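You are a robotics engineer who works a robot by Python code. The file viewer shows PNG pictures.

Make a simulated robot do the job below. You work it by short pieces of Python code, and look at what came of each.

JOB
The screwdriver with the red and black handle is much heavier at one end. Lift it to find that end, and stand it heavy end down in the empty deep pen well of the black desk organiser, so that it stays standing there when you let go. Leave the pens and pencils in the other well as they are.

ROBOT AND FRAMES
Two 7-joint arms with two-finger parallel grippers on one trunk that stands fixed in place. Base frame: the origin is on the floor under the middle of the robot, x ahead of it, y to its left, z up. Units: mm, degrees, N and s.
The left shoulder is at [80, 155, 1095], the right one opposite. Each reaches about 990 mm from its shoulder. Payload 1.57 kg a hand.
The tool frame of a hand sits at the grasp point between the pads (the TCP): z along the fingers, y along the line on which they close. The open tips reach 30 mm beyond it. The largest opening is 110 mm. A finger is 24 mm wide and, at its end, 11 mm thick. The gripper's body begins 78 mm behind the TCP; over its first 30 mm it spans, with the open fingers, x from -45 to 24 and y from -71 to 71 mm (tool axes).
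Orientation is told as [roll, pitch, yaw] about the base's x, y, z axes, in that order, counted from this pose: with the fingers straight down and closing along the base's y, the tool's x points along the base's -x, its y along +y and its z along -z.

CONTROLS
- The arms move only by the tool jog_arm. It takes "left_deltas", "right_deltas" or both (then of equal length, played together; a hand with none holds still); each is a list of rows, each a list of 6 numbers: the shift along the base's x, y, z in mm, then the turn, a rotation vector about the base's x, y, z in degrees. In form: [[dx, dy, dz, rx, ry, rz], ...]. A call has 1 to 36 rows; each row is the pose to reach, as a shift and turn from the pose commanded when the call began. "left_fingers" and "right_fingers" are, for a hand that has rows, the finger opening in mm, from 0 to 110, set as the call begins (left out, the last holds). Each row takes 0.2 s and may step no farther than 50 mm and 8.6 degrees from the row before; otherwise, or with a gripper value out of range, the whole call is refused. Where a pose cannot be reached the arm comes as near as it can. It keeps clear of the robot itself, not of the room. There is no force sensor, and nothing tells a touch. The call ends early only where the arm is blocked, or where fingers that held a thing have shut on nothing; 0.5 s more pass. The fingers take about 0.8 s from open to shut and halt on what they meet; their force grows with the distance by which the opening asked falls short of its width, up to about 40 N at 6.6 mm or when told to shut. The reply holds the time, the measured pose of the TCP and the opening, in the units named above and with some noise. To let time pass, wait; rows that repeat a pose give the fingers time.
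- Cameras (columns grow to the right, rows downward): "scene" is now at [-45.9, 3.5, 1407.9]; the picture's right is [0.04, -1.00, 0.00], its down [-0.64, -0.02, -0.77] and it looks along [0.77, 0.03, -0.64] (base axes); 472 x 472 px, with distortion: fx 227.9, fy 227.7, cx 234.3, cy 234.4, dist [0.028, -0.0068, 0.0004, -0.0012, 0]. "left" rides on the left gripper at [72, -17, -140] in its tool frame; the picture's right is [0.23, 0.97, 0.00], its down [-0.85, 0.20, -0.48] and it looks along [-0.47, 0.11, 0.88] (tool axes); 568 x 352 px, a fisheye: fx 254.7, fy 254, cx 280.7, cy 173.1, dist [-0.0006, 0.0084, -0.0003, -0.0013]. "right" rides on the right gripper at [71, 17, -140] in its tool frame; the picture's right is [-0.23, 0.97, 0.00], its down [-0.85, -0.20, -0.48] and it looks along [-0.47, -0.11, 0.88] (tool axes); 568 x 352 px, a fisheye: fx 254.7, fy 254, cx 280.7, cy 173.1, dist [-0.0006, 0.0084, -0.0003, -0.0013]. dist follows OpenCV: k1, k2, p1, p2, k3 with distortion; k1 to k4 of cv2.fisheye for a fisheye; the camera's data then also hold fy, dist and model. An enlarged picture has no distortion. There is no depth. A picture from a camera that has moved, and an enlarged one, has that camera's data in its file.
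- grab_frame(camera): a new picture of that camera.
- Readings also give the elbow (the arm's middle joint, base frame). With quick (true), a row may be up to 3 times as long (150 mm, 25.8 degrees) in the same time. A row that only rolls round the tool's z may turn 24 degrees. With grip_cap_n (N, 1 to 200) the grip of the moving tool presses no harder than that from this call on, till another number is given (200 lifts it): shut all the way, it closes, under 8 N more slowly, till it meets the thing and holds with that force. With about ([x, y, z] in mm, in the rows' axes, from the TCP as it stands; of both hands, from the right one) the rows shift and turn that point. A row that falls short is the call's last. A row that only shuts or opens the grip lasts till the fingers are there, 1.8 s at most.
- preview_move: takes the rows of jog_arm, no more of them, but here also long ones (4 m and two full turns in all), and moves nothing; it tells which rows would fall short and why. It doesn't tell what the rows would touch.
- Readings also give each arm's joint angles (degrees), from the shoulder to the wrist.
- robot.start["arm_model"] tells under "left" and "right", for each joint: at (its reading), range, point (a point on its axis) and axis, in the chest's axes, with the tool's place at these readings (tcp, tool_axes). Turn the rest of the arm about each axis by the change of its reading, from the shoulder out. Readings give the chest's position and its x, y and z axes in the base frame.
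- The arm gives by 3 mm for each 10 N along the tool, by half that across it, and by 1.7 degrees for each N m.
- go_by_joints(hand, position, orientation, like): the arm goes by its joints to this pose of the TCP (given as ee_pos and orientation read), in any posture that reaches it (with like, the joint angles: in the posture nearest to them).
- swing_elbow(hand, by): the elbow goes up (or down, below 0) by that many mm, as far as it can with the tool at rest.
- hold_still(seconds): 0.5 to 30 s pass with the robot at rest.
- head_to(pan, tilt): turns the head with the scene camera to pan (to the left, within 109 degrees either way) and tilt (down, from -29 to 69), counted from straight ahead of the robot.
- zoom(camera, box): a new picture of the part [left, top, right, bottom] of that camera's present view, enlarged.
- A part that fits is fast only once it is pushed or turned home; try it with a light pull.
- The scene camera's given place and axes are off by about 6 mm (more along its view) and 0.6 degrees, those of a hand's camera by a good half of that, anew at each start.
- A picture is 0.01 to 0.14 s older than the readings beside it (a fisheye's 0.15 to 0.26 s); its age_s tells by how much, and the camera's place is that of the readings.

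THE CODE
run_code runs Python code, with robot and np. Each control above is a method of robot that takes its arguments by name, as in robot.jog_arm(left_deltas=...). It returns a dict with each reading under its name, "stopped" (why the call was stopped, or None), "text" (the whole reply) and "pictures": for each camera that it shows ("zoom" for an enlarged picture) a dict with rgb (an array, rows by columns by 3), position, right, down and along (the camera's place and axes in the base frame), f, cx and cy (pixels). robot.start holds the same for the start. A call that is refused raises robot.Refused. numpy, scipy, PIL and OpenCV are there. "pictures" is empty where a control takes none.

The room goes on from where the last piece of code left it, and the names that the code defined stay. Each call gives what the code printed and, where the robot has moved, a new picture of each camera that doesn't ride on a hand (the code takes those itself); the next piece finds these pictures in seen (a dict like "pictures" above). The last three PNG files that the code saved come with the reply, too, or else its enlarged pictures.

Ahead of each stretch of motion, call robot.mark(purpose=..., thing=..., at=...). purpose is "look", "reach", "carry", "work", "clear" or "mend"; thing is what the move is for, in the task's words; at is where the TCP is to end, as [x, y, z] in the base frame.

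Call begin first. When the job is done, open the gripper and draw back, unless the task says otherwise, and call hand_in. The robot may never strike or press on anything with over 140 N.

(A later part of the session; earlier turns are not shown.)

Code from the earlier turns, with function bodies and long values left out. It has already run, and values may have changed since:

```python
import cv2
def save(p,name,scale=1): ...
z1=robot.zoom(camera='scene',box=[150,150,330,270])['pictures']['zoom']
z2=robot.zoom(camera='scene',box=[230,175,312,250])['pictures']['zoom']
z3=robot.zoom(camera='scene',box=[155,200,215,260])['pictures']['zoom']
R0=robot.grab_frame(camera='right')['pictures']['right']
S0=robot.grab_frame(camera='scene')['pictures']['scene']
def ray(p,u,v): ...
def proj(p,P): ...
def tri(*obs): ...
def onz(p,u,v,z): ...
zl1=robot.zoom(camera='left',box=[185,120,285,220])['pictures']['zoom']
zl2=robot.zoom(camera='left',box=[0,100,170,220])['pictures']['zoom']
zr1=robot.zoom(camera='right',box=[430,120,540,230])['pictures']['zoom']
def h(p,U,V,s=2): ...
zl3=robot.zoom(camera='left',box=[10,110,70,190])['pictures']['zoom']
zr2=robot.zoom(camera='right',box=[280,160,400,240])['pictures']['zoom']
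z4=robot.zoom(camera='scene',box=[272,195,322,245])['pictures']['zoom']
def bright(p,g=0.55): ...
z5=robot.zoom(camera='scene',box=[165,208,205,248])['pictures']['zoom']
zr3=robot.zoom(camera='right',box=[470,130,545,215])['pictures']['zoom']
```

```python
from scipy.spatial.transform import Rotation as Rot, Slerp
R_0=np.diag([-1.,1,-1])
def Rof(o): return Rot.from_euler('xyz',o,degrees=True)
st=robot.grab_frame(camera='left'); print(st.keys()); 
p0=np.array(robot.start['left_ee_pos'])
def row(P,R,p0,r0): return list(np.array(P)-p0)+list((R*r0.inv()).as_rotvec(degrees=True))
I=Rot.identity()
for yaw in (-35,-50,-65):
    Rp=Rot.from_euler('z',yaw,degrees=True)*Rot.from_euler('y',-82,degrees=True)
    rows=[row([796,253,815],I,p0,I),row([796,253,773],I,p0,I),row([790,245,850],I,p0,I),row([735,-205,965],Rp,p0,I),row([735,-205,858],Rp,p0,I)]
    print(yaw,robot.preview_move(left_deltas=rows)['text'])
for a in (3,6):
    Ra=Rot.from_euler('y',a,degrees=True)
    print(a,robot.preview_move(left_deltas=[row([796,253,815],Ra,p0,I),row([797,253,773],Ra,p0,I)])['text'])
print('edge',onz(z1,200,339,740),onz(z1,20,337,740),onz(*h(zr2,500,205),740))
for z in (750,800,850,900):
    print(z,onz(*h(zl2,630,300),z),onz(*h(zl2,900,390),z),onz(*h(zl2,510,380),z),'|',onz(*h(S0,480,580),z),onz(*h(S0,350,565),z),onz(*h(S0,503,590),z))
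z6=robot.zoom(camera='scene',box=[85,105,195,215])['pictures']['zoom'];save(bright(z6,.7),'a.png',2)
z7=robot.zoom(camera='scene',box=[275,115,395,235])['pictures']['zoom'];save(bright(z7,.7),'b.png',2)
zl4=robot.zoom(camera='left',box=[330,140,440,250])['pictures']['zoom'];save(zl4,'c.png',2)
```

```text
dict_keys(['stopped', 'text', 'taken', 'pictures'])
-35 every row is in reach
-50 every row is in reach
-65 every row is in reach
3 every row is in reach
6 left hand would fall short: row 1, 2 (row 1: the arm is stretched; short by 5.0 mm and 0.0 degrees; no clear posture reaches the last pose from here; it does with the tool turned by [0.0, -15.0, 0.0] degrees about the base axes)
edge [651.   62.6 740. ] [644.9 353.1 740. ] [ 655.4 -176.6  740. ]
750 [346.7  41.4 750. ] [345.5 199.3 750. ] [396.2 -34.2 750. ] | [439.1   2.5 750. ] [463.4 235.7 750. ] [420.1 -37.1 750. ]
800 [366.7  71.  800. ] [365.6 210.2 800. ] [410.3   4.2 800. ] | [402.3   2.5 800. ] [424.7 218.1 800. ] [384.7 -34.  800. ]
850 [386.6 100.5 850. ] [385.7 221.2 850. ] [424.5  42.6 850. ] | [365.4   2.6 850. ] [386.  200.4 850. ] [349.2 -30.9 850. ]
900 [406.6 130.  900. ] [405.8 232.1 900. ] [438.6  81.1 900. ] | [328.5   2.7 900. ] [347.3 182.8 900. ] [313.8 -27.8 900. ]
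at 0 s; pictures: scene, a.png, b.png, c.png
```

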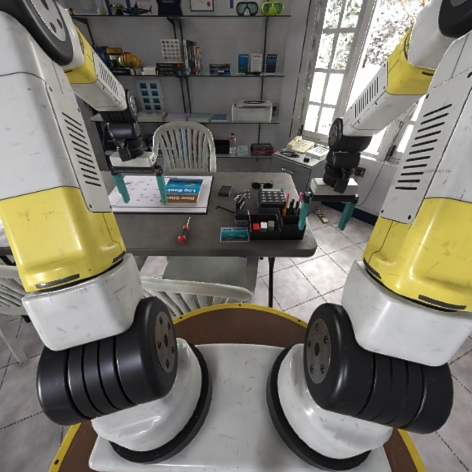

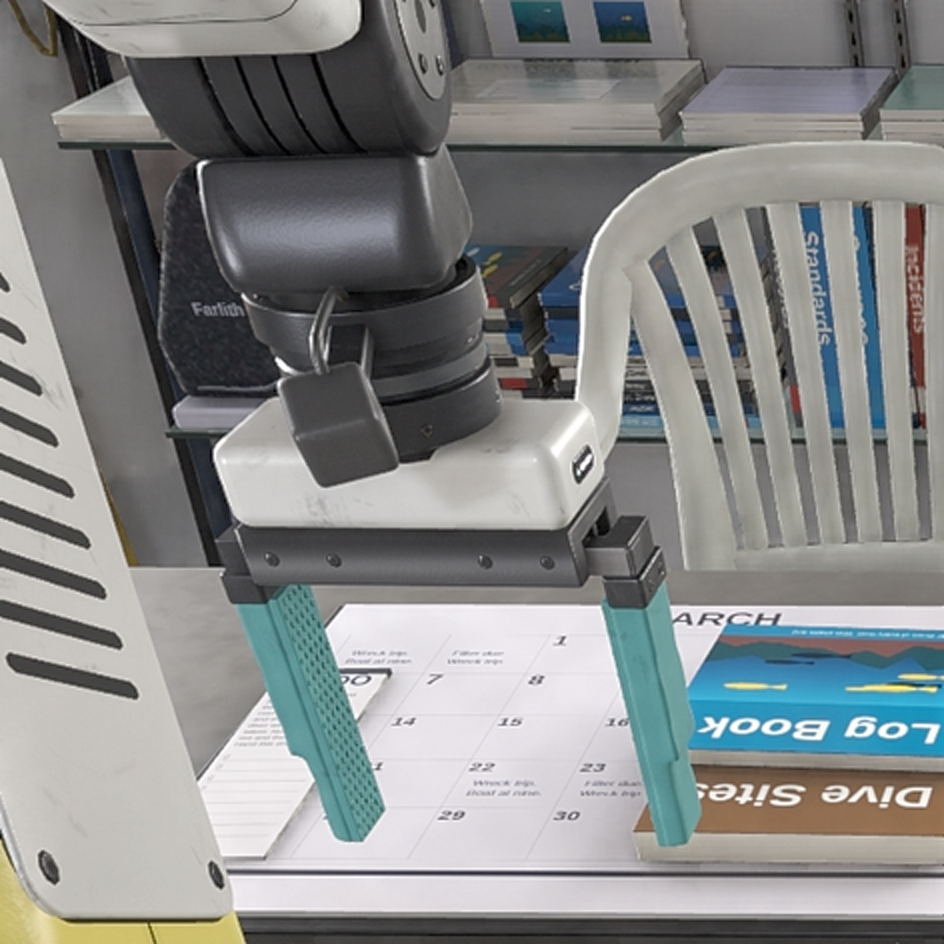

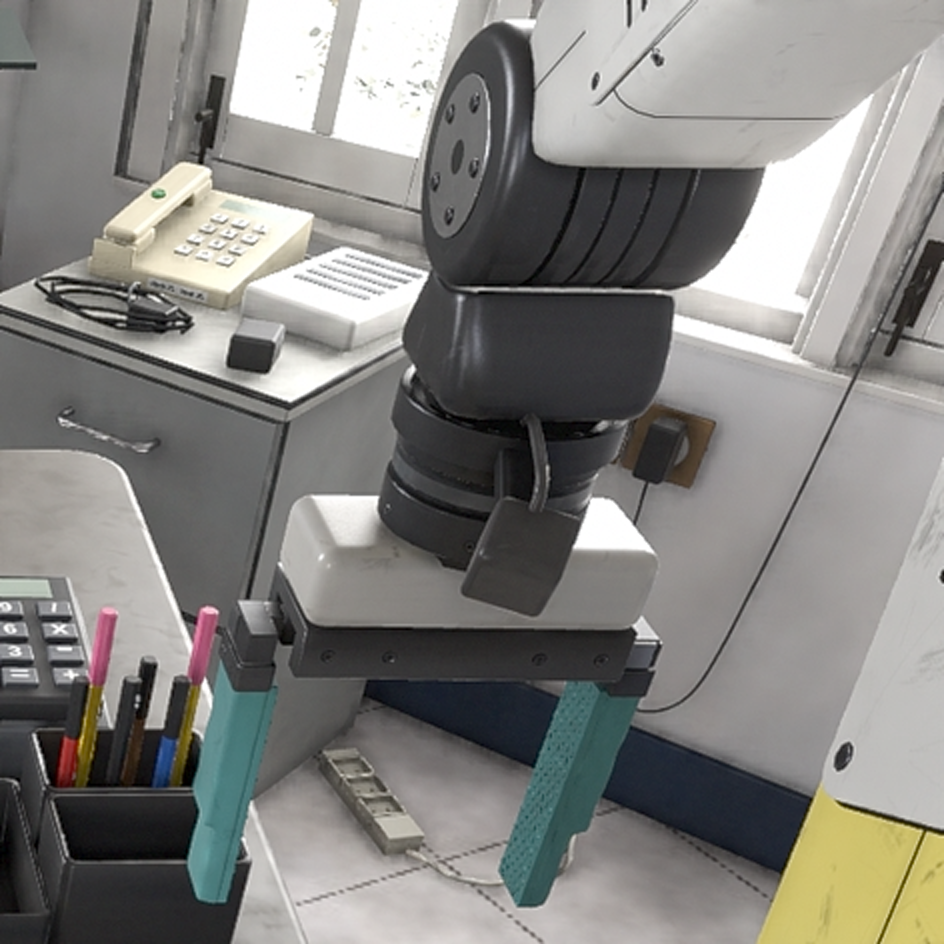

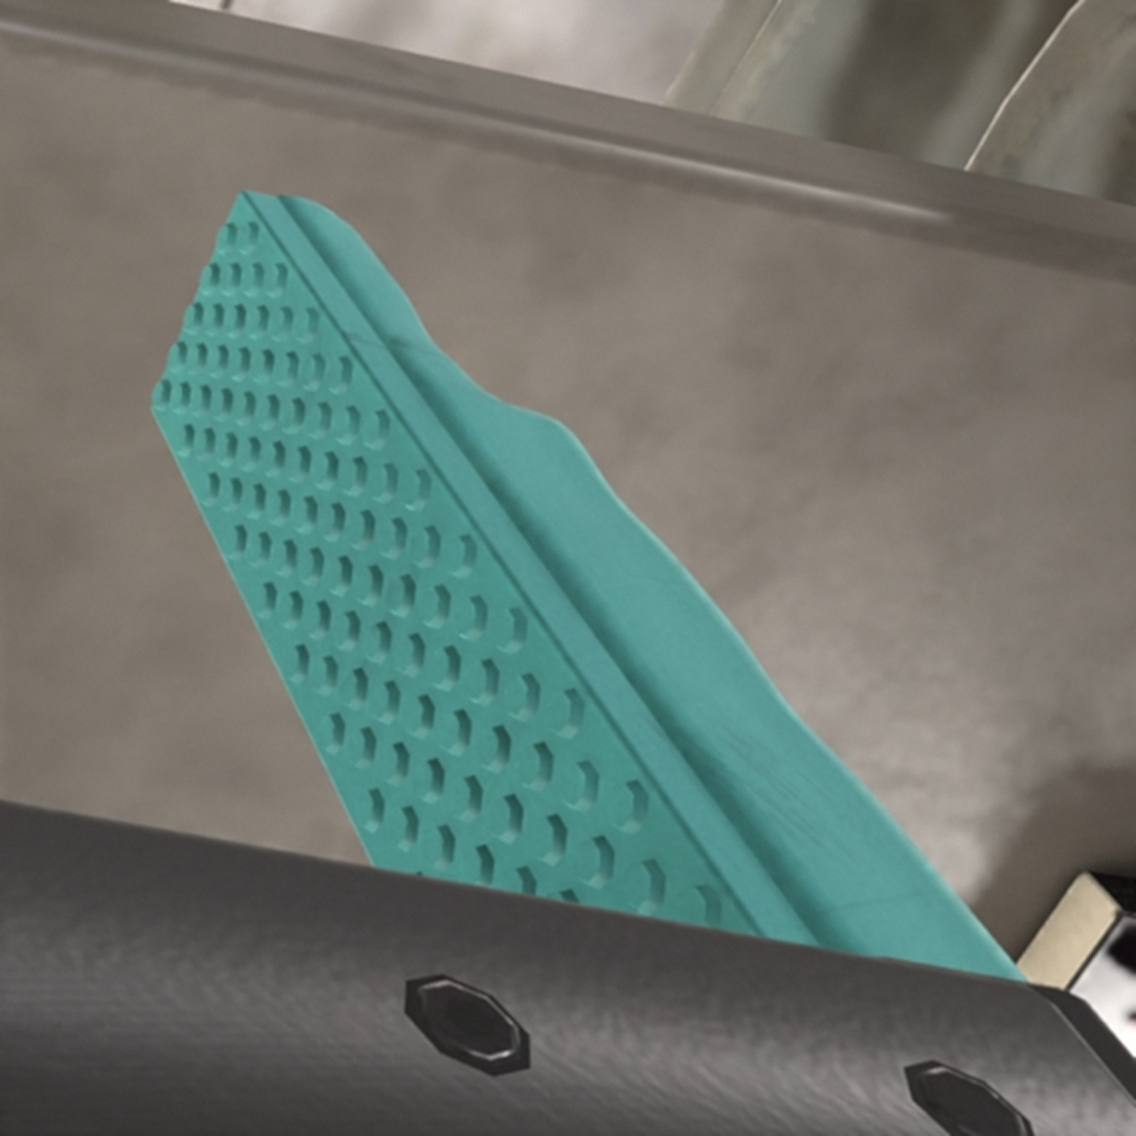

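```python
cmdP=p0.copy(); cmdR=Rot.identity()
def ease(n):
    t=np.arange(1,n+1)/n; return 0.5-0.5*np.cos(np.pi*t)
def play(Ps,Rs,**kw):
    global cmdP,cmdR,last
    rows=[[float(x) for x in row(P,R,cmdP,cmdR)] for P,R in zip(Ps,Rs)]
    last=robot.jog_arm(left_deltas=rows,**kw)
    cmdP=np.array(Ps[-1],float);cmdR=Rs[-1]
    print(last['stopped'],{k:last[k] for k in last if k.startswith('left_') or k=='clock'})
    return last
def line(P,R=None,n=5,**kw):
    R=cmdR if R is None else R
    s=ease(n); rv=(R*cmdR.inv()).as_rotvec()
    return play([cmdP+(np.array(P)-cmdP)*a for a in s],[Rot.from_rotvec(rv*a)*cmdR for a in s],**kw)
robot.mark(purpose='reach',thing='screwdriver with the red and black handle',at=[794,253,773])
A=cmdP.copy();B=np.array([794,253,910.]);C=np.array([794,253,812.])
s=ease(14)
r=play([(1-a)**2*A+2*a*(1-a)*B+a*a*C for a in s],[I]*14,left_fingers=42)
print(r['text'])
L1=robot.grab_frame(camera='left')['pictures']['left'];save(L1,'a.png',2)
zl5=robot.zoom(camera='left',box=[190,20,410,240])['pictures']['zoom'];save(zl5,'b.png',2)
zr4=robot.zoom(camera='right',box=[480,130,560,225])['pictures']['zoom'];save(bright(zr4,.7),'c.png',2)
```

```text
None {'clock': 3.8, 'left_ee_pos': [792.2, 254.0, 814.0], 'left_orientation': [-0.1, 0.1, 0.0], 'left_grip_width': 41.7, 'left_joint angles': [8.1, 70.9, -0.4, 43.8, -9.5, 64.1, -4.1], 'left_elbow': [457.1, 222.8, 1174.7]}
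clock: 3.8
left_ee_pos: [792.2, 254.0, 814.0]
left_orientation: [-0.1, 0.1, 0.0]
left_grip_width: 41.7
left_joint angles: [8.1, 70.9, -0.4, 43.8, -9.5, 64.1, -4.1]
left_elbow: [457.1, 222.8, 1174.7]
right_ee_pos: [520.1, -246.0, 993.5]
right_orientation: [-0.1, 0.1, 0.0]
right_grip_width: 110.0
right_joint angles: [7.5, 17.8, -1.4, 114.4, -11.9, 46.9, -0.8]
right_elbow: [233.6, -234.7, 1448.5]
left joints allow a turn about the tool's z of: [180.0, -190.0]
chest position: [84.6, -1.0, 1094.8]
chest axes: [[1.0, 0.0, -0.0038], [0.0, 1.0, 0.0], [0.0038, 0.0, 1.0]]
head pan, tilt: [2.1, 39.8]
at 4 s; pictures: scene, a.png, b.png, c.png
```

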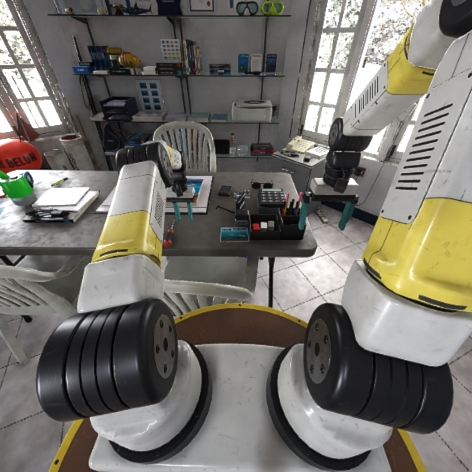

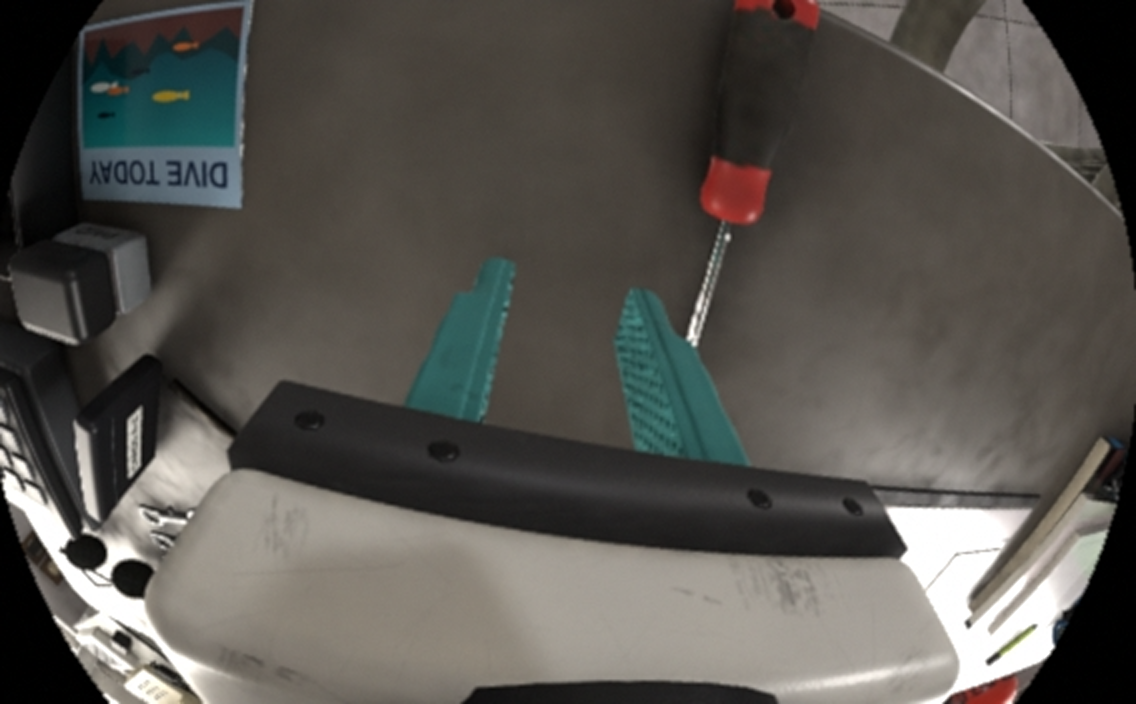

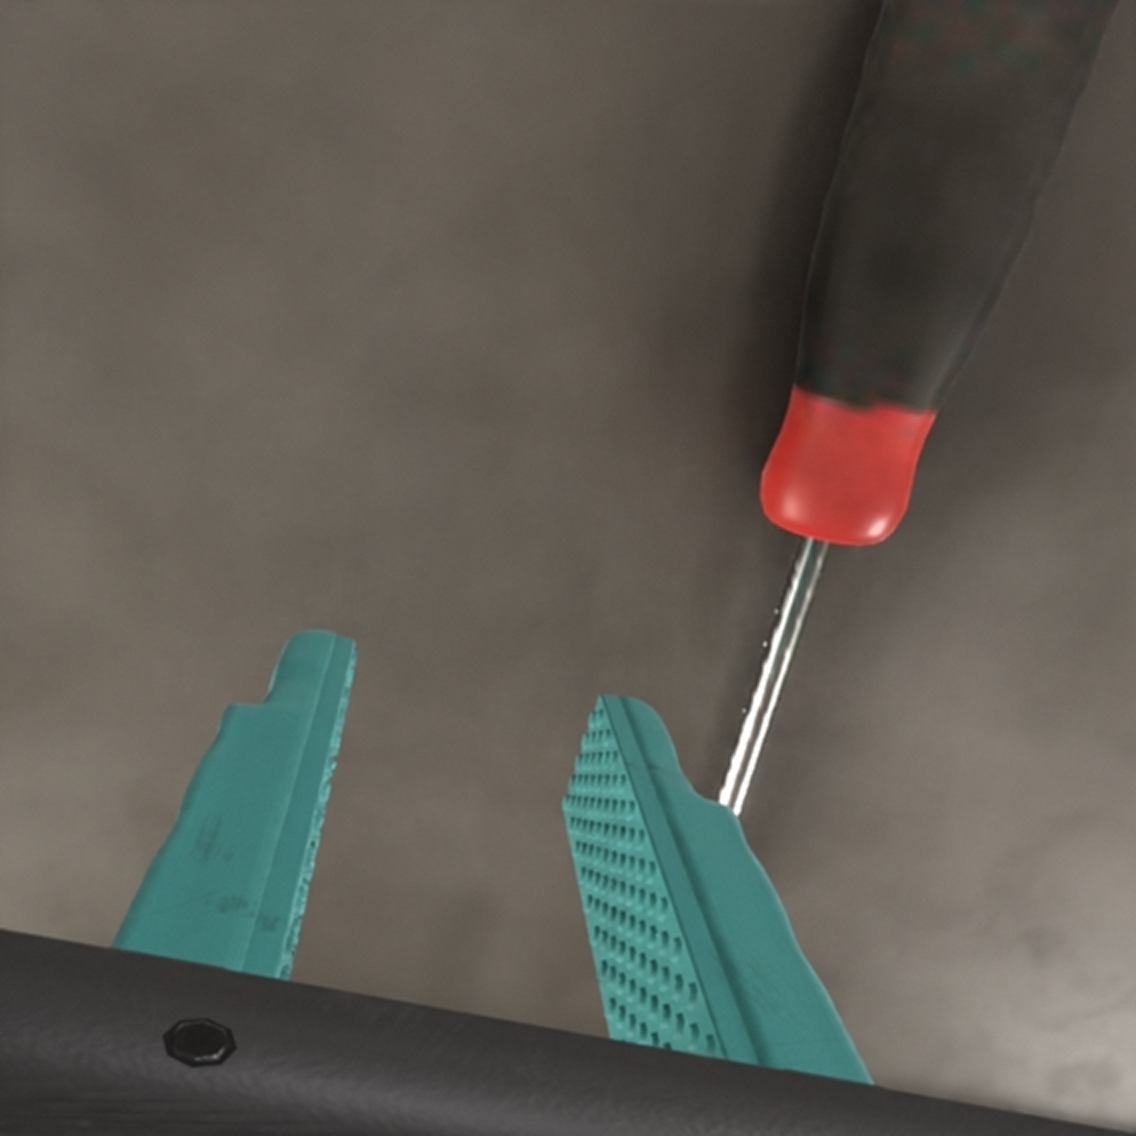

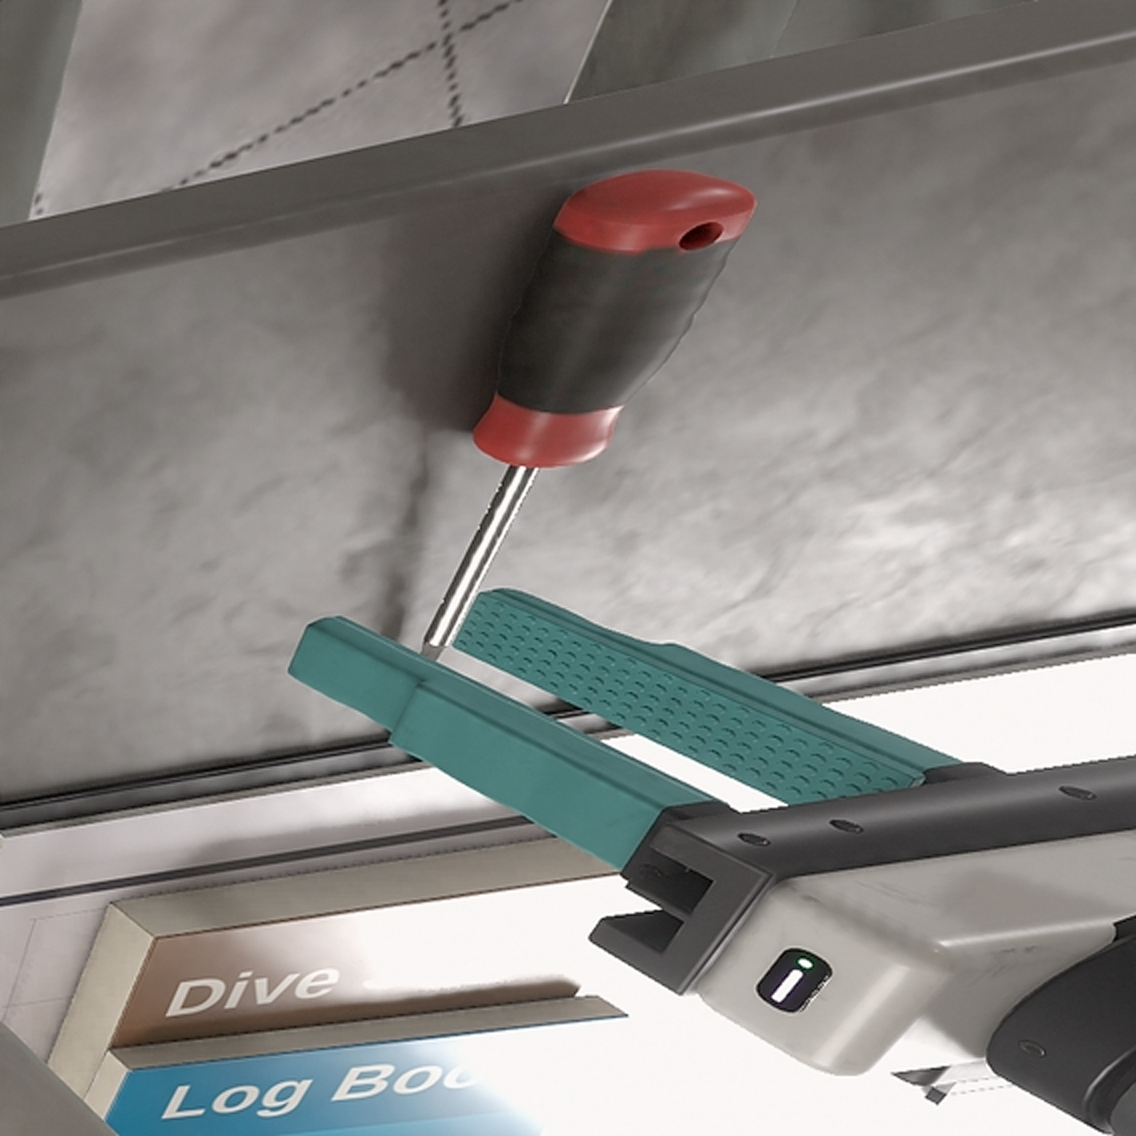

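```python
for z in (L1,zl5,zr4): print({k:(v if k!='rgb' else v.shape) for k,v in z.items()})
print('hole',tri(h(L1,783,8),h(zr4,700,236)))
print('root',tri(h(zl5,817,542),h(zr4,523,467)))
print('card',onz(*h(L1,241,208),740),onz(z1,185,282,740))
L2=robot.grab_frame(camera='left')['pictures']['left'];save(L2,'a.png',2)
z8=robot.zoom(camera='scene',box=[150,195,210,255])['pictures']['zoom'];save(bright(z8,.7),'b.png',2)
zr5=robot.zoom(camera='right',box=[470,130,545,215])['pictures']['zoom'];save(bright(zr5,.7),'c.png',2)
```

```text
{'position': array([719.5, 237. , 953.9]), 'right': array([-0.2271,  0.9739, -0.0019]), 'down': array([0.8559, 0.2004, 0.4767]), 'along': array([ 0.4646,  0.1067, -0.879 ]), 'f': 254.7, 'cx': 280.7, 'cy': 173.1, 'fy': 254.0, 'dist': array([-0.0006,  0.0084, -0.0003, -0.0013]), 'model': 'fisheye', 'age_s': 0.206, 'rgb': (352, 568, 3)}
{'position': array([719.5, 237. , 953.9]), 'right': array([-0.2271,  0.9739, -0.0019]), 'down': array([0.8559, 0.2004, 0.4767]), 'along': array([ 0.4646,  0.1067, -0.879 ]), 'f': 529.8, 'cx': 226.2, 'cy': 408.2, 'age_s': 0.206, 'rgb': (568, 568, 3)}
{'position': array([ 449.1, -229.5, 1133.3]), 'right': array([ 0.2269,  0.9739, -0.001 ]), 'down': array([ 0.8565, -0.1991,  0.4761]), 'along': array([ 0.4636, -0.1089, -0.8793]), 'f': 584.9, 'cx': -579.4, 'cy': 264.9, 'age_s': 0.225, 'rgb': (568, 568, 3)}
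hole (array([666. , 302.4, 776.2]), [0.6, 0.6])
root (array([754.3, 311.2, 758.1]), [3.2, 3.2])
card [793.4  94.2 740. ] [797.6  99.  740. ]
at 4 s; pictures: a.png, b.png, c.png
```

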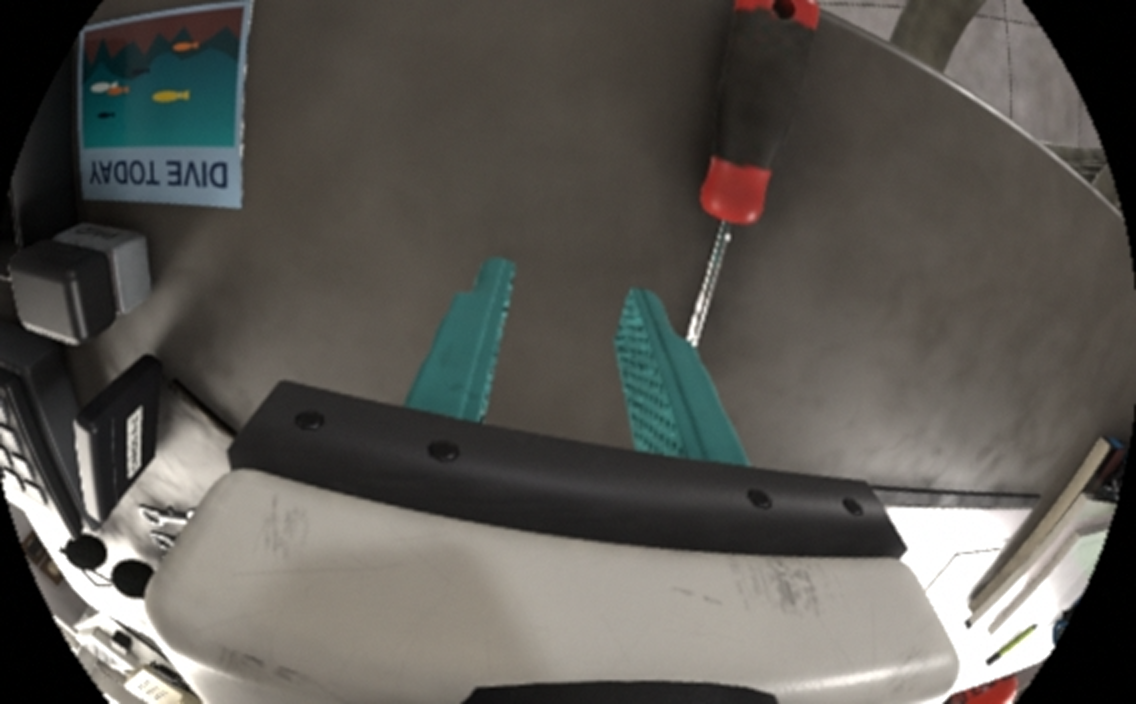

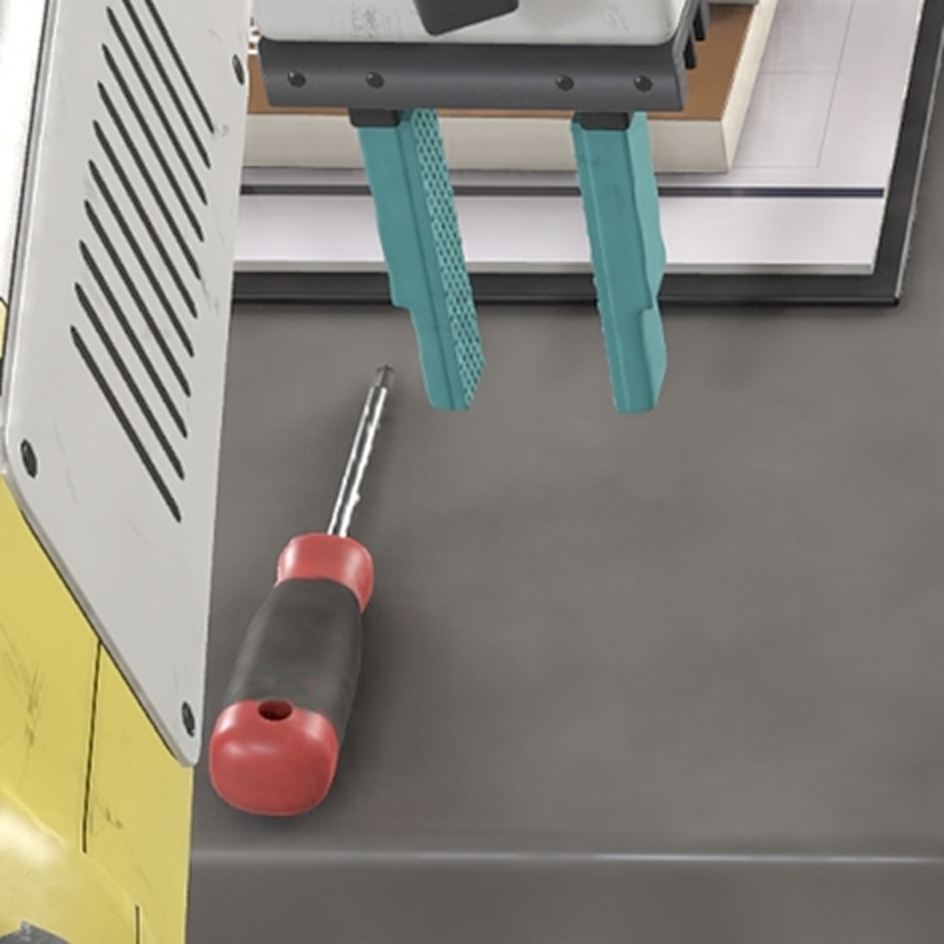

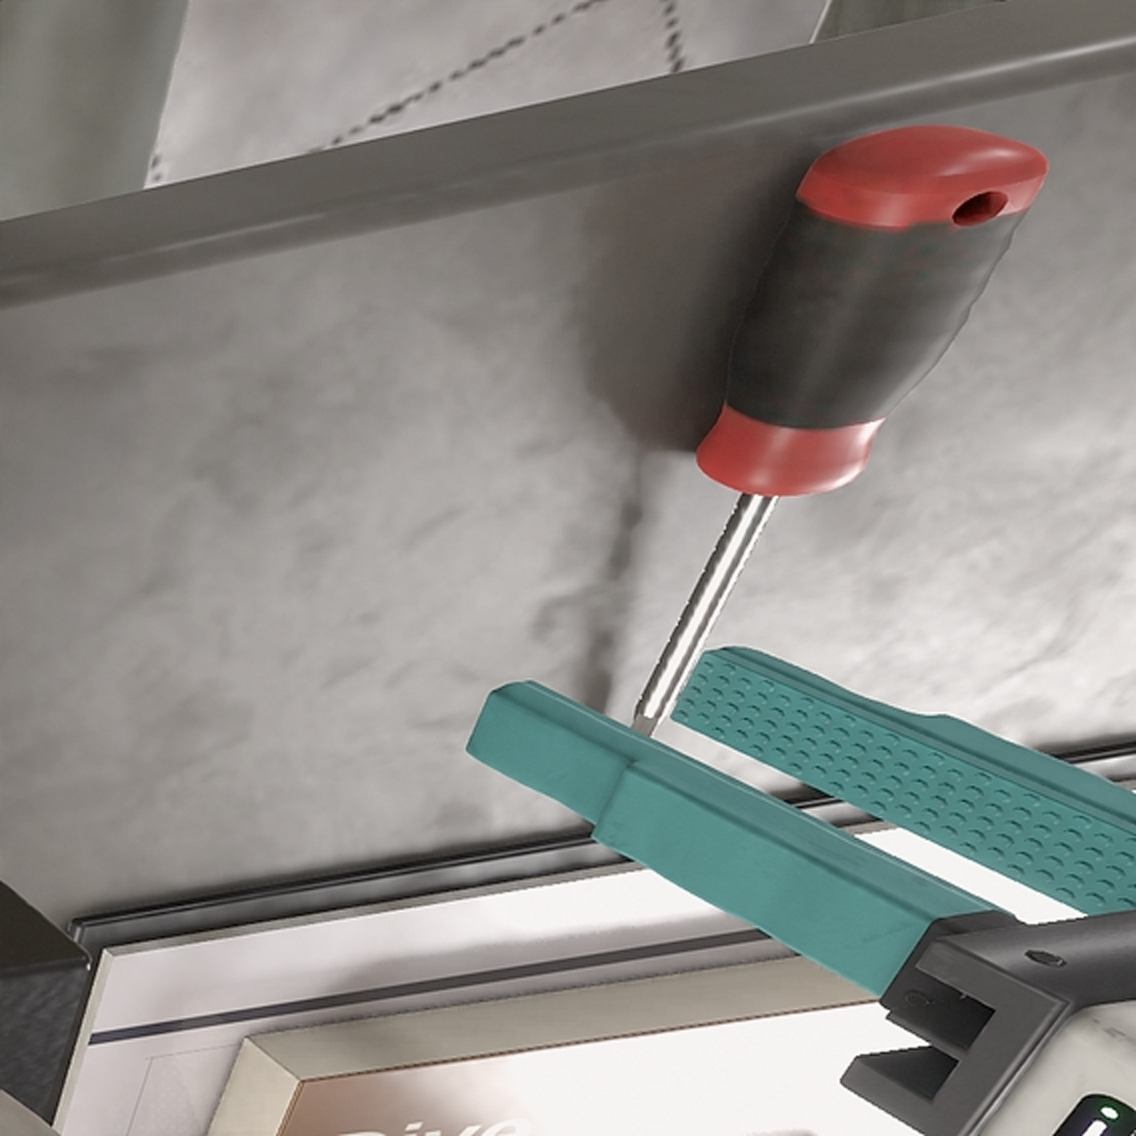

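```python
zl6=robot.zoom(camera='left',box=[320,0,440,120])['pictures']['zoom'];save(bright(zl6,.7),'a.png',2)
zl7=robot.zoom(camera='left',box=[30,0,135,110])['pictures']['zoom'];save(bright(zl7,.7),'b.png',2)
z9=robot.zoom(camera='scene',box=[212,205,262,255])['pictures']['zoom'];save(bright(z9,.7),'c.png',2)
```

```text
at 4 s; pictures: a.png, b.png, c.png
```

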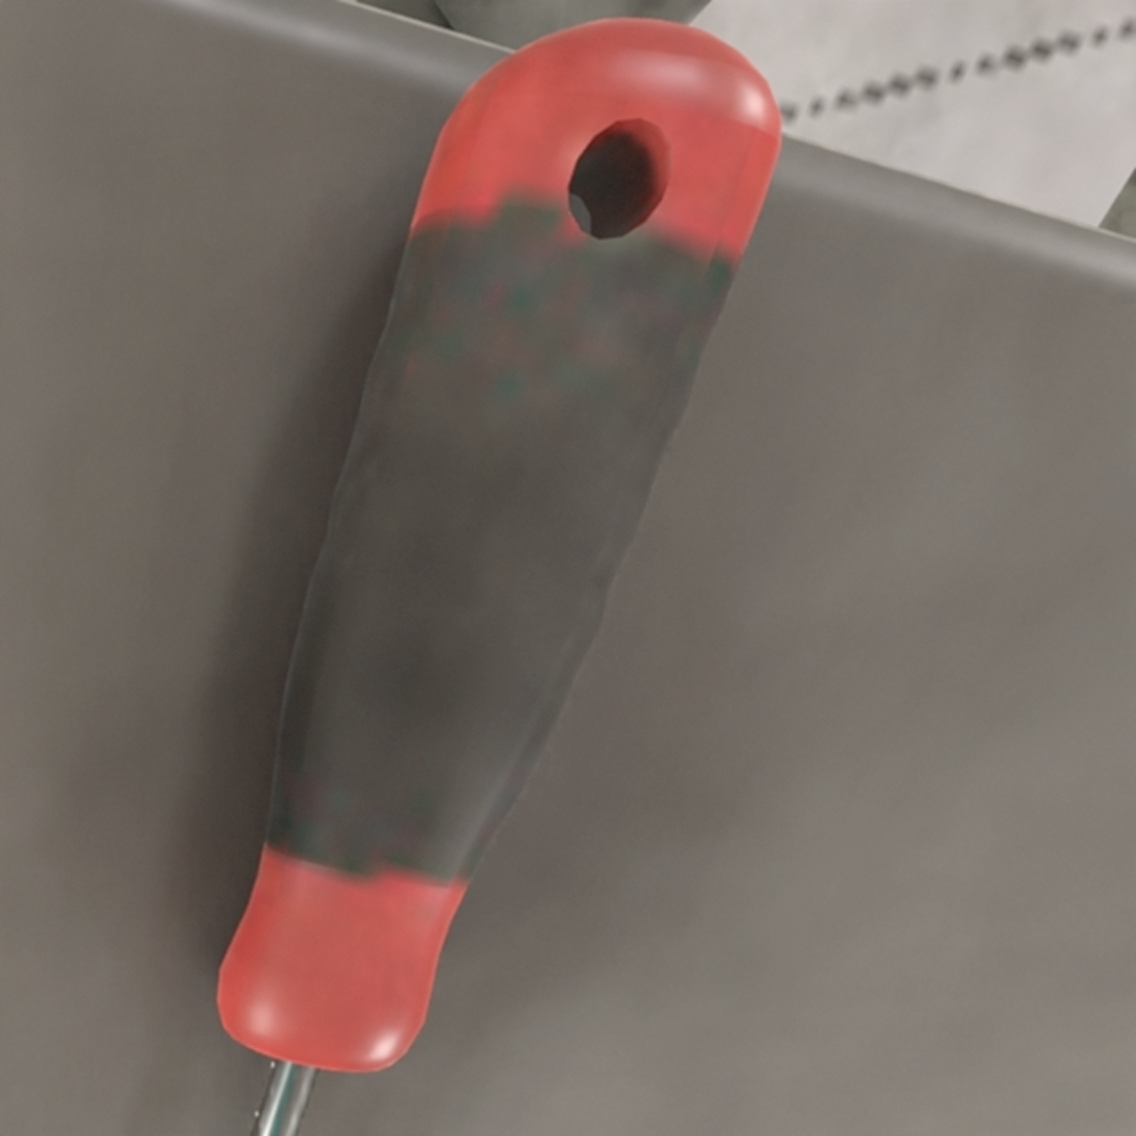

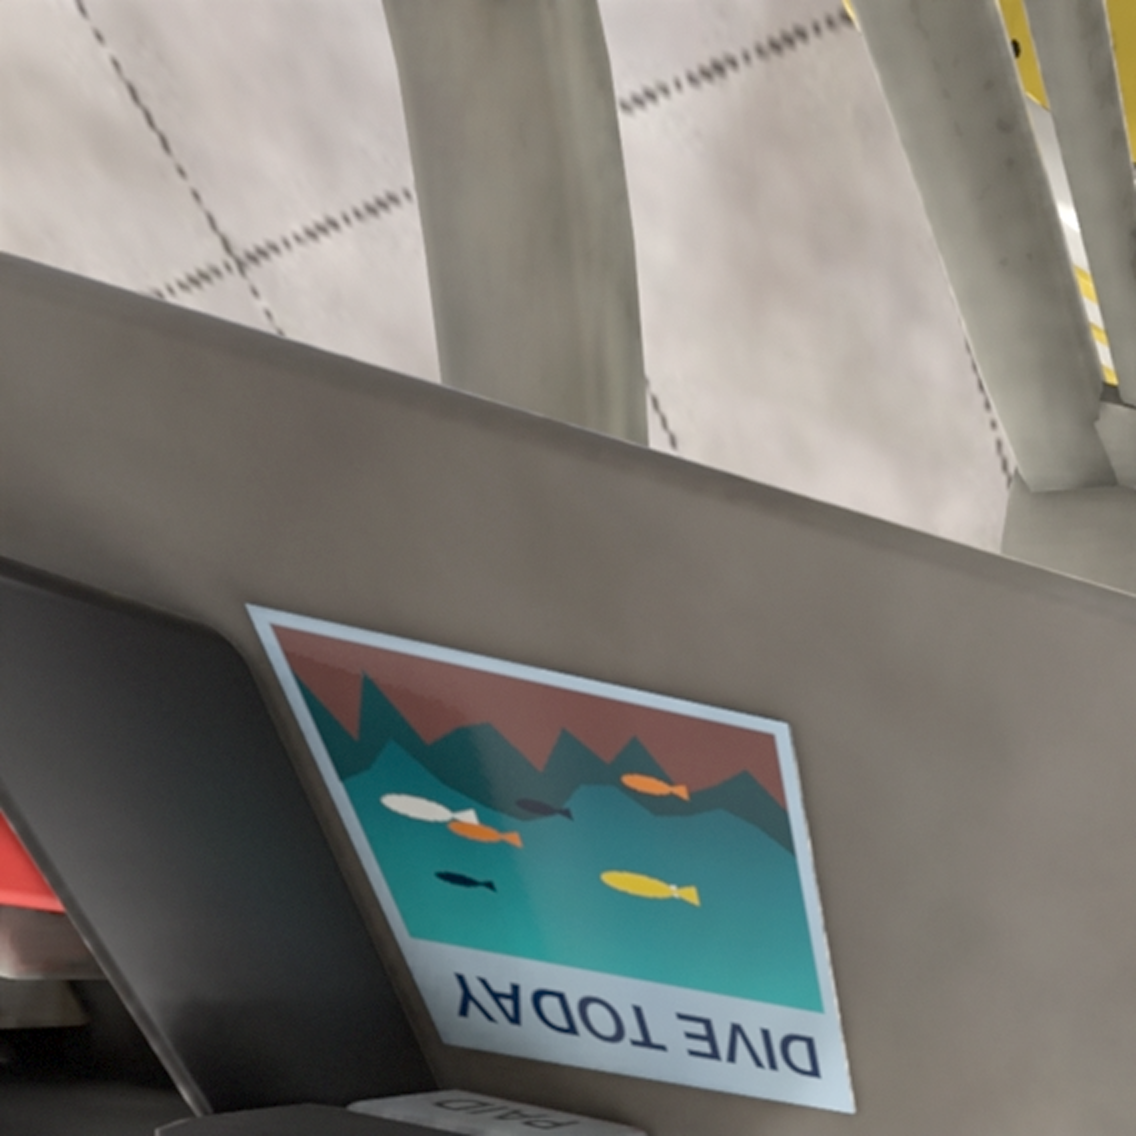

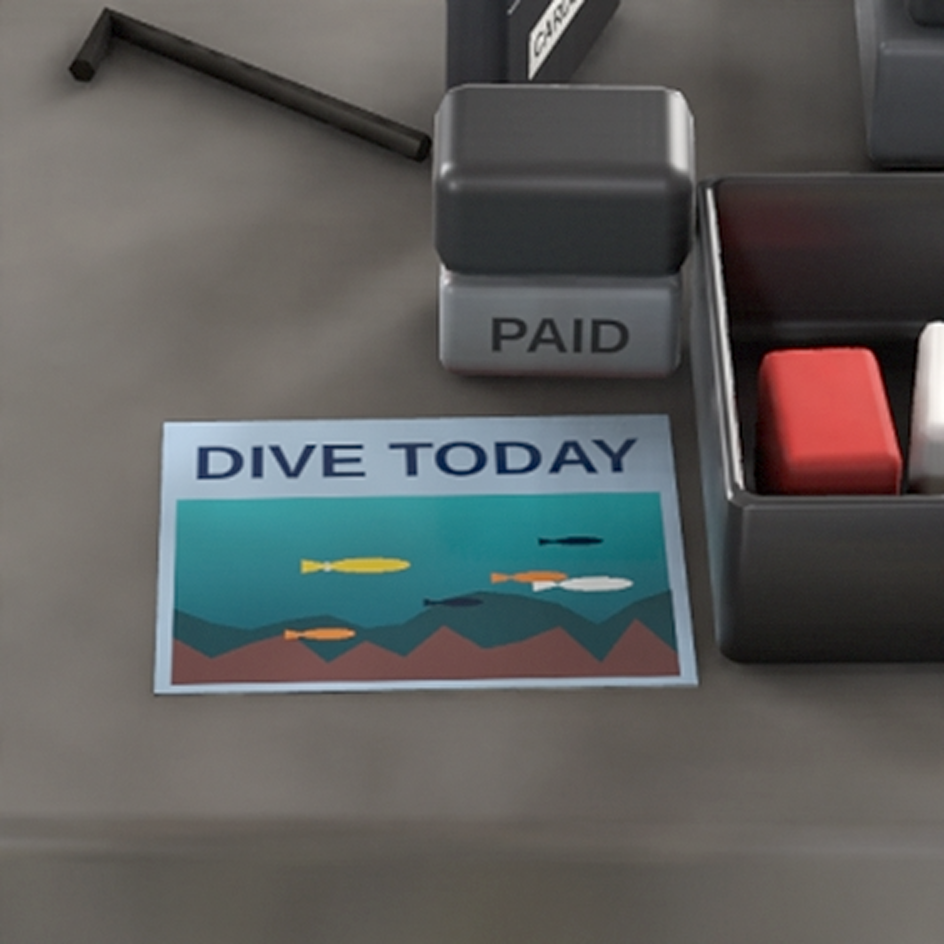

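```python
from scipy.optimize import least_squares
def corr(p,x):
    q=dict(p);M=np.array([p['right'],p['down'],p['along']]).T
    M2=M@Rot.from_rotvec(np.radians(x[3:6])).as_matrix()
    q['position']=np.array(p['position'])+M@x[:3];q['right'],q['down'],q['along']=M2.T
    return q
def toolpt(rd,hand,t): return np.array(rd[hand+'_ee_pos'])+Rof(rd[hand+'_orientation']).as_matrix()@R_0@np.array(t,float)
S=robot.start;r1=r
known=[('l',h(zl5,601,695),toolpt(r1,'left',[12,21,30])),('l',h(zl5,562,802),toolpt(r1,'left',[-12,21,30])),('l',h(zl5,355,640),toolpt(r1,'left',[12,-21,30])),
('l',h(zl4,245,190),toolpt(S,'left',[12,55,30])),('l',h(zl4,152,408),toolpt(S,'left',[-12,55,30])),('l',h(zl1,318,38),toolpt(S,'left',[12,-55,30])),
('s',h(z8,467,408),toolpt(r1,'left',[12,21,30])),('s',h(z8,486,363),toolpt(r1,'left',[-12,21,30])),('s',h(z8,613,410),toolpt(r1,'left',[12,-21,30])),
('r',h(zr5,703,652),toolpt(r1,'left',[12,21,30])),('r',h(zr5,670,717),toolpt(r1,'left',[-12,21,30])),
('r',h(R0,413,309),toolpt(S,'right',[12,-55,30])),('r',h(R0,434,358),toolpt(S,'right',[-12,-55,30])),('r',h(R0,714,244),toolpt(S,'right',[12,55,30])),
('s',h(z7,521,905),toolpt(S,'right',[12,-55,30])),('s',h(z7,500,866),toolpt(S,'right',[-12,-55,30])),('s',h(z7,226,901),toolpt(S,'right',[12,55,30])),
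('s',h(z6,362,840),toolpt(S,'left',[12,55,30])),('s',h(z6,386,808),toolpt(S,'left',[-12,55,30])),('s',h(z6,657,844),toolpt(S,'left',[12,-55,30]))]
for c,o,P in known:
    oo,d=ray(*o);e=(P-oo)-d*((P-oo)@d);print(c,e.round(1))
pts={'cNL':[('l',h(zl2,739,884)),('r',h(zr1,234,451)),('s',h(z9,154,692)),('l',h(zl7,788,723))],
'cNR':[('l',h(zl2,600,863)),('s',h(z9,698,685)),('l',h(zl7,245,603))],
'cFL':[('s',h(z9,164,422)),('l',h(zl7,855,1113))],
'cFR':[('s',h(z9,667,415)),('l',h(zl7,444,1042)),('l',h(zl2,620,960))],
'hole0':[('l',h(zl1,608,296)),('r',h(zr3,703,355)),('s',h(z5,376,661))],
'hole1':[('l',h(zl6,619,179)),('r',h(zr5,980,208)),('s',h(z8,275,710))],
'pad':[('r',h(zr1,351,829)),('s',(z3,412,112))],
'wNL':[('l',h(zl3,622,418)),('s',h(z4,208,563))],
'wNR':[('l',h(zl3,143,338)),('s',h(z4,650,560))],
'wFL':[('l',h(zl3,730,658)),('s',h(z4,162,395))],
'pen1':[('l',h(zl3,385,845)),('s',h(z4,243,126))],
'pen2':[('l',h(zl3,246,822)),('s',h(z4,363,125))],
'pen3':[('l',h(zl3,102,801)),('s',h(z4,483,125))],
'tray':[('l',h(zl3,816,389)),('s',h(z4,166,686)),('r',h(zr2,630,581))]}
ix={'l':0,'r':6,'s':12};names=list(pts)
def res(x):
    out=[]
    def e(c,o,P):
        oo,d=ray(corr(o[0],x[ix[c]:ix[c]+6]),o[1],o[2]);v=P-oo;return (v-d*(v@d)),np.linalg.norm(v)
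    for c,o,P in known:
        ee,n=e(c,o,P);out+=list(ee/np.hypot(.6,n*.001))
    for i,k in enumerate(names):
        for c,o in pts[k]:
            ee,n=e(c,o,x[18+3*i:21+3*i]);out+=list(ee/np.hypot(.3 if k[0] in 'ch' or k[:3]=='pen' else 1.,n*.001))
    zs=x[20:30:3];out+=list((zs-zs.mean())/.2)
    out+=list(x[:18]/np.array([2.5]*3+[.3]*3+[2.5]*3+[.3]*3+[4,4,7]+[.5]*3))
    return np.array(out)
x0=np.r_[np.zeros(18),np.concatenate([tri(*[o for c,o in pts[k]])[0] for k in names])]
sol=least_squares(res,x0);X=sol.x;print(X[:18].reshape(3,6).round(2),sol.cost)
for i,k in enumerate(names): print(k,X[18+3*i:21+3*i].round(1))
cl=lambda p:corr(p,X[0:6]);cr=lambda p:corr(p,X[6:12]);cs=lambda p:corr(p,X[12:18])
def plane(p,a,b):
    o,d1=ray(*h(p,*a));_,d2=ray(*h(p,*b));n=np.cross(d1,d2);n/=np.linalg.norm(n);return n,n@o
def line_at(pls,ax,val):
    A=np.array([p[0] for p in pls]+[np.eye(3)[ax]*100]);b=np.array([p[1] for p in pls]+[val*100]);return np.linalg.lstsq(A,b,rcond=None)[0].round(1)
pls=[plane(cl(zl5),(817,543),(729,804)),plane(cr(zr5),(760,496),(649,716)),plane(cs(z8),(338,534),(381,388))]
for xx in (660,700,750,770,800,850): print(line_at(pls,0,xx),line_at(pls[:2],0,xx))
print('collar end',onz(*h(cl(zl5),817,541),755),onz(*h(cl(zl5),817,541),762),'butt',onz(*h(cl(zl6),650,18),757),'tip',onz(*h(cs(z8),387,365),747))
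```

```text
l [-0.  -1.9 -0.5]
l [ 2.  -1.4  0.7]
l [-0.1 -1.1 -0. ]
l [ 1.1 -3.2 -1. ]
l [ 1.6 -3.2 -0.6]
l [ 0.1 -2.2  0.5]
s [ 0.1 -7.2 -3. ]
s [ 0.7 -6.8 -2.1]
s [-0.4 -6.7 -3. ]
r [-4.   0.7 -2.8]
r [-2.7  0.2 -2.5]
r [-2.   0.  -0.7]
r [-0.2 -0.4  0.1]
r [-1.9 -2.2 -1.2]
s [-3.2  0.9 -4.7]
s [-3.7  0.3 -5. ]
s [-3.5 -2.5 -3.3]
s [ 2.  -8.6 -4.7]
s [ 2.3 -8.8 -4.3]
s [ 0.1 -6.9 -4.3]
[[-2.070e+00  7.900e-01  8.900e-01  2.300e-01 -9.000e-02  2.300e-01]
 [-1.480e+00 -1.580e+00  1.890e+00  0.000e+00  8.000e-02 -2.800e-01]
 [ 2.680e+00  3.530e+00  1.025e+01  1.000e-02  1.200e-01  3.700e-01]] 35.54987434417293
cNL [693.   88.4 740.3]
cNR [699.6 -37.1 740.4]
cFL [793.2  93.5 740.4]
cFR [800.  -32.2 740.4]
hole0 [691.3 252.9 771.6]
hole1 [664.8 303.9 770.3]
pad [893.2 166.5 744.1]
wNL [ 712.8 -174.2  823.2]
wNR [ 716.5 -270.9  823.4]
wFL [ 772.6 -171.2  825.4]
pen1 [ 796.1 -185.1  883.6]
pen2 [ 796.4 -211.8  883.7]
pen3 [ 797.  -238.6  884. ]
tray [ 712.8 -169.4  788.5]
[660.  305.8 757.6] [660.  306.5 757.2]
[700.  308.8 755.6] [700.  309.2 755.3]
[750.  312.5 753. ] [750.  312.7 752.8]
[770.  314.  751.9] [770.  314.1 751.9]
[800.  316.3 750.4] [800.  316.2 750.4]
[850.  320.  747.8] [850.  319.6 748. ]
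collar end [752.9 311.9 755. ] [751.8 309.2 762. ] butt [649.  305.8 757. ] tip [851.3 320.9 747. ]
at 4 s; pictures: none, as the robot has not moved
```

```python
print(L2['position'],zl7['position'])
off=np.array(r1['left_ee_pos'])-cmdP; print('off',off)
cmdP=cmdP+off   # work in measured coordinates
Rg=Rot.from_euler('z',4.1,degrees=True)*Rot.from_euler('y',2.5,degrees=True)
G=np.array([770.0,314.0,773.5])
A=cmdP.copy();B=np.array([772,314,816.])
s=ease(7)
Ps=[(1-a)**2*A+2*a*(1-a)*B+a*a*G for a in s];Rs=[Rot.from_rotvec(Rg.as_rotvec()*(1-(1-a)**2)) for a in s]
t=robot.preview_move(left_deltas=[row(P,R,cmdP,cmdR) for P,R in zip(Ps,Rs)])['text'];print(t)
if 'every row' in t:
    robot.mark(purpose='reach',thing='screwdriver with the red and black handle',at=G.tolist())
    r2=play(Ps,Rs,left_fingers=30)
    zl8=robot.zoom(camera='left',box=[190,0,410,220])['pictures']['zoom'];save(zl8,'a.png',2)
    z10=robot.zoom(camera='scene',box=[145,200,200,255])['pictures']['zoom'];save(bright(z10,.7),'b.png',2)
    zr6=robot.zoom(camera='right',box=[490,120,560,215])['pictures']['zoom'];save(bright(zr6,.7),'c.png',2)
```

```text
[719.5 237.  953.9] [719.5 237.  953.9]
off [-1.8  1.   2. ]
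every row is in reach
None {'clock': 5.9, 'left_ee_pos': [769.0, 312.7, 773.0], 'left_orientation': [0.0, 2.2, 4.1], 'left_grip_width': 29.8, 'left_joint angles': [13.3, 74.1, -1.3, 42.5, -8.9, 63.6, -5.4], 'left_elbow': [457.2, 257.5, 1150.0]}
at 6 s; pictures: scene, a.png, b.png, c.png
```

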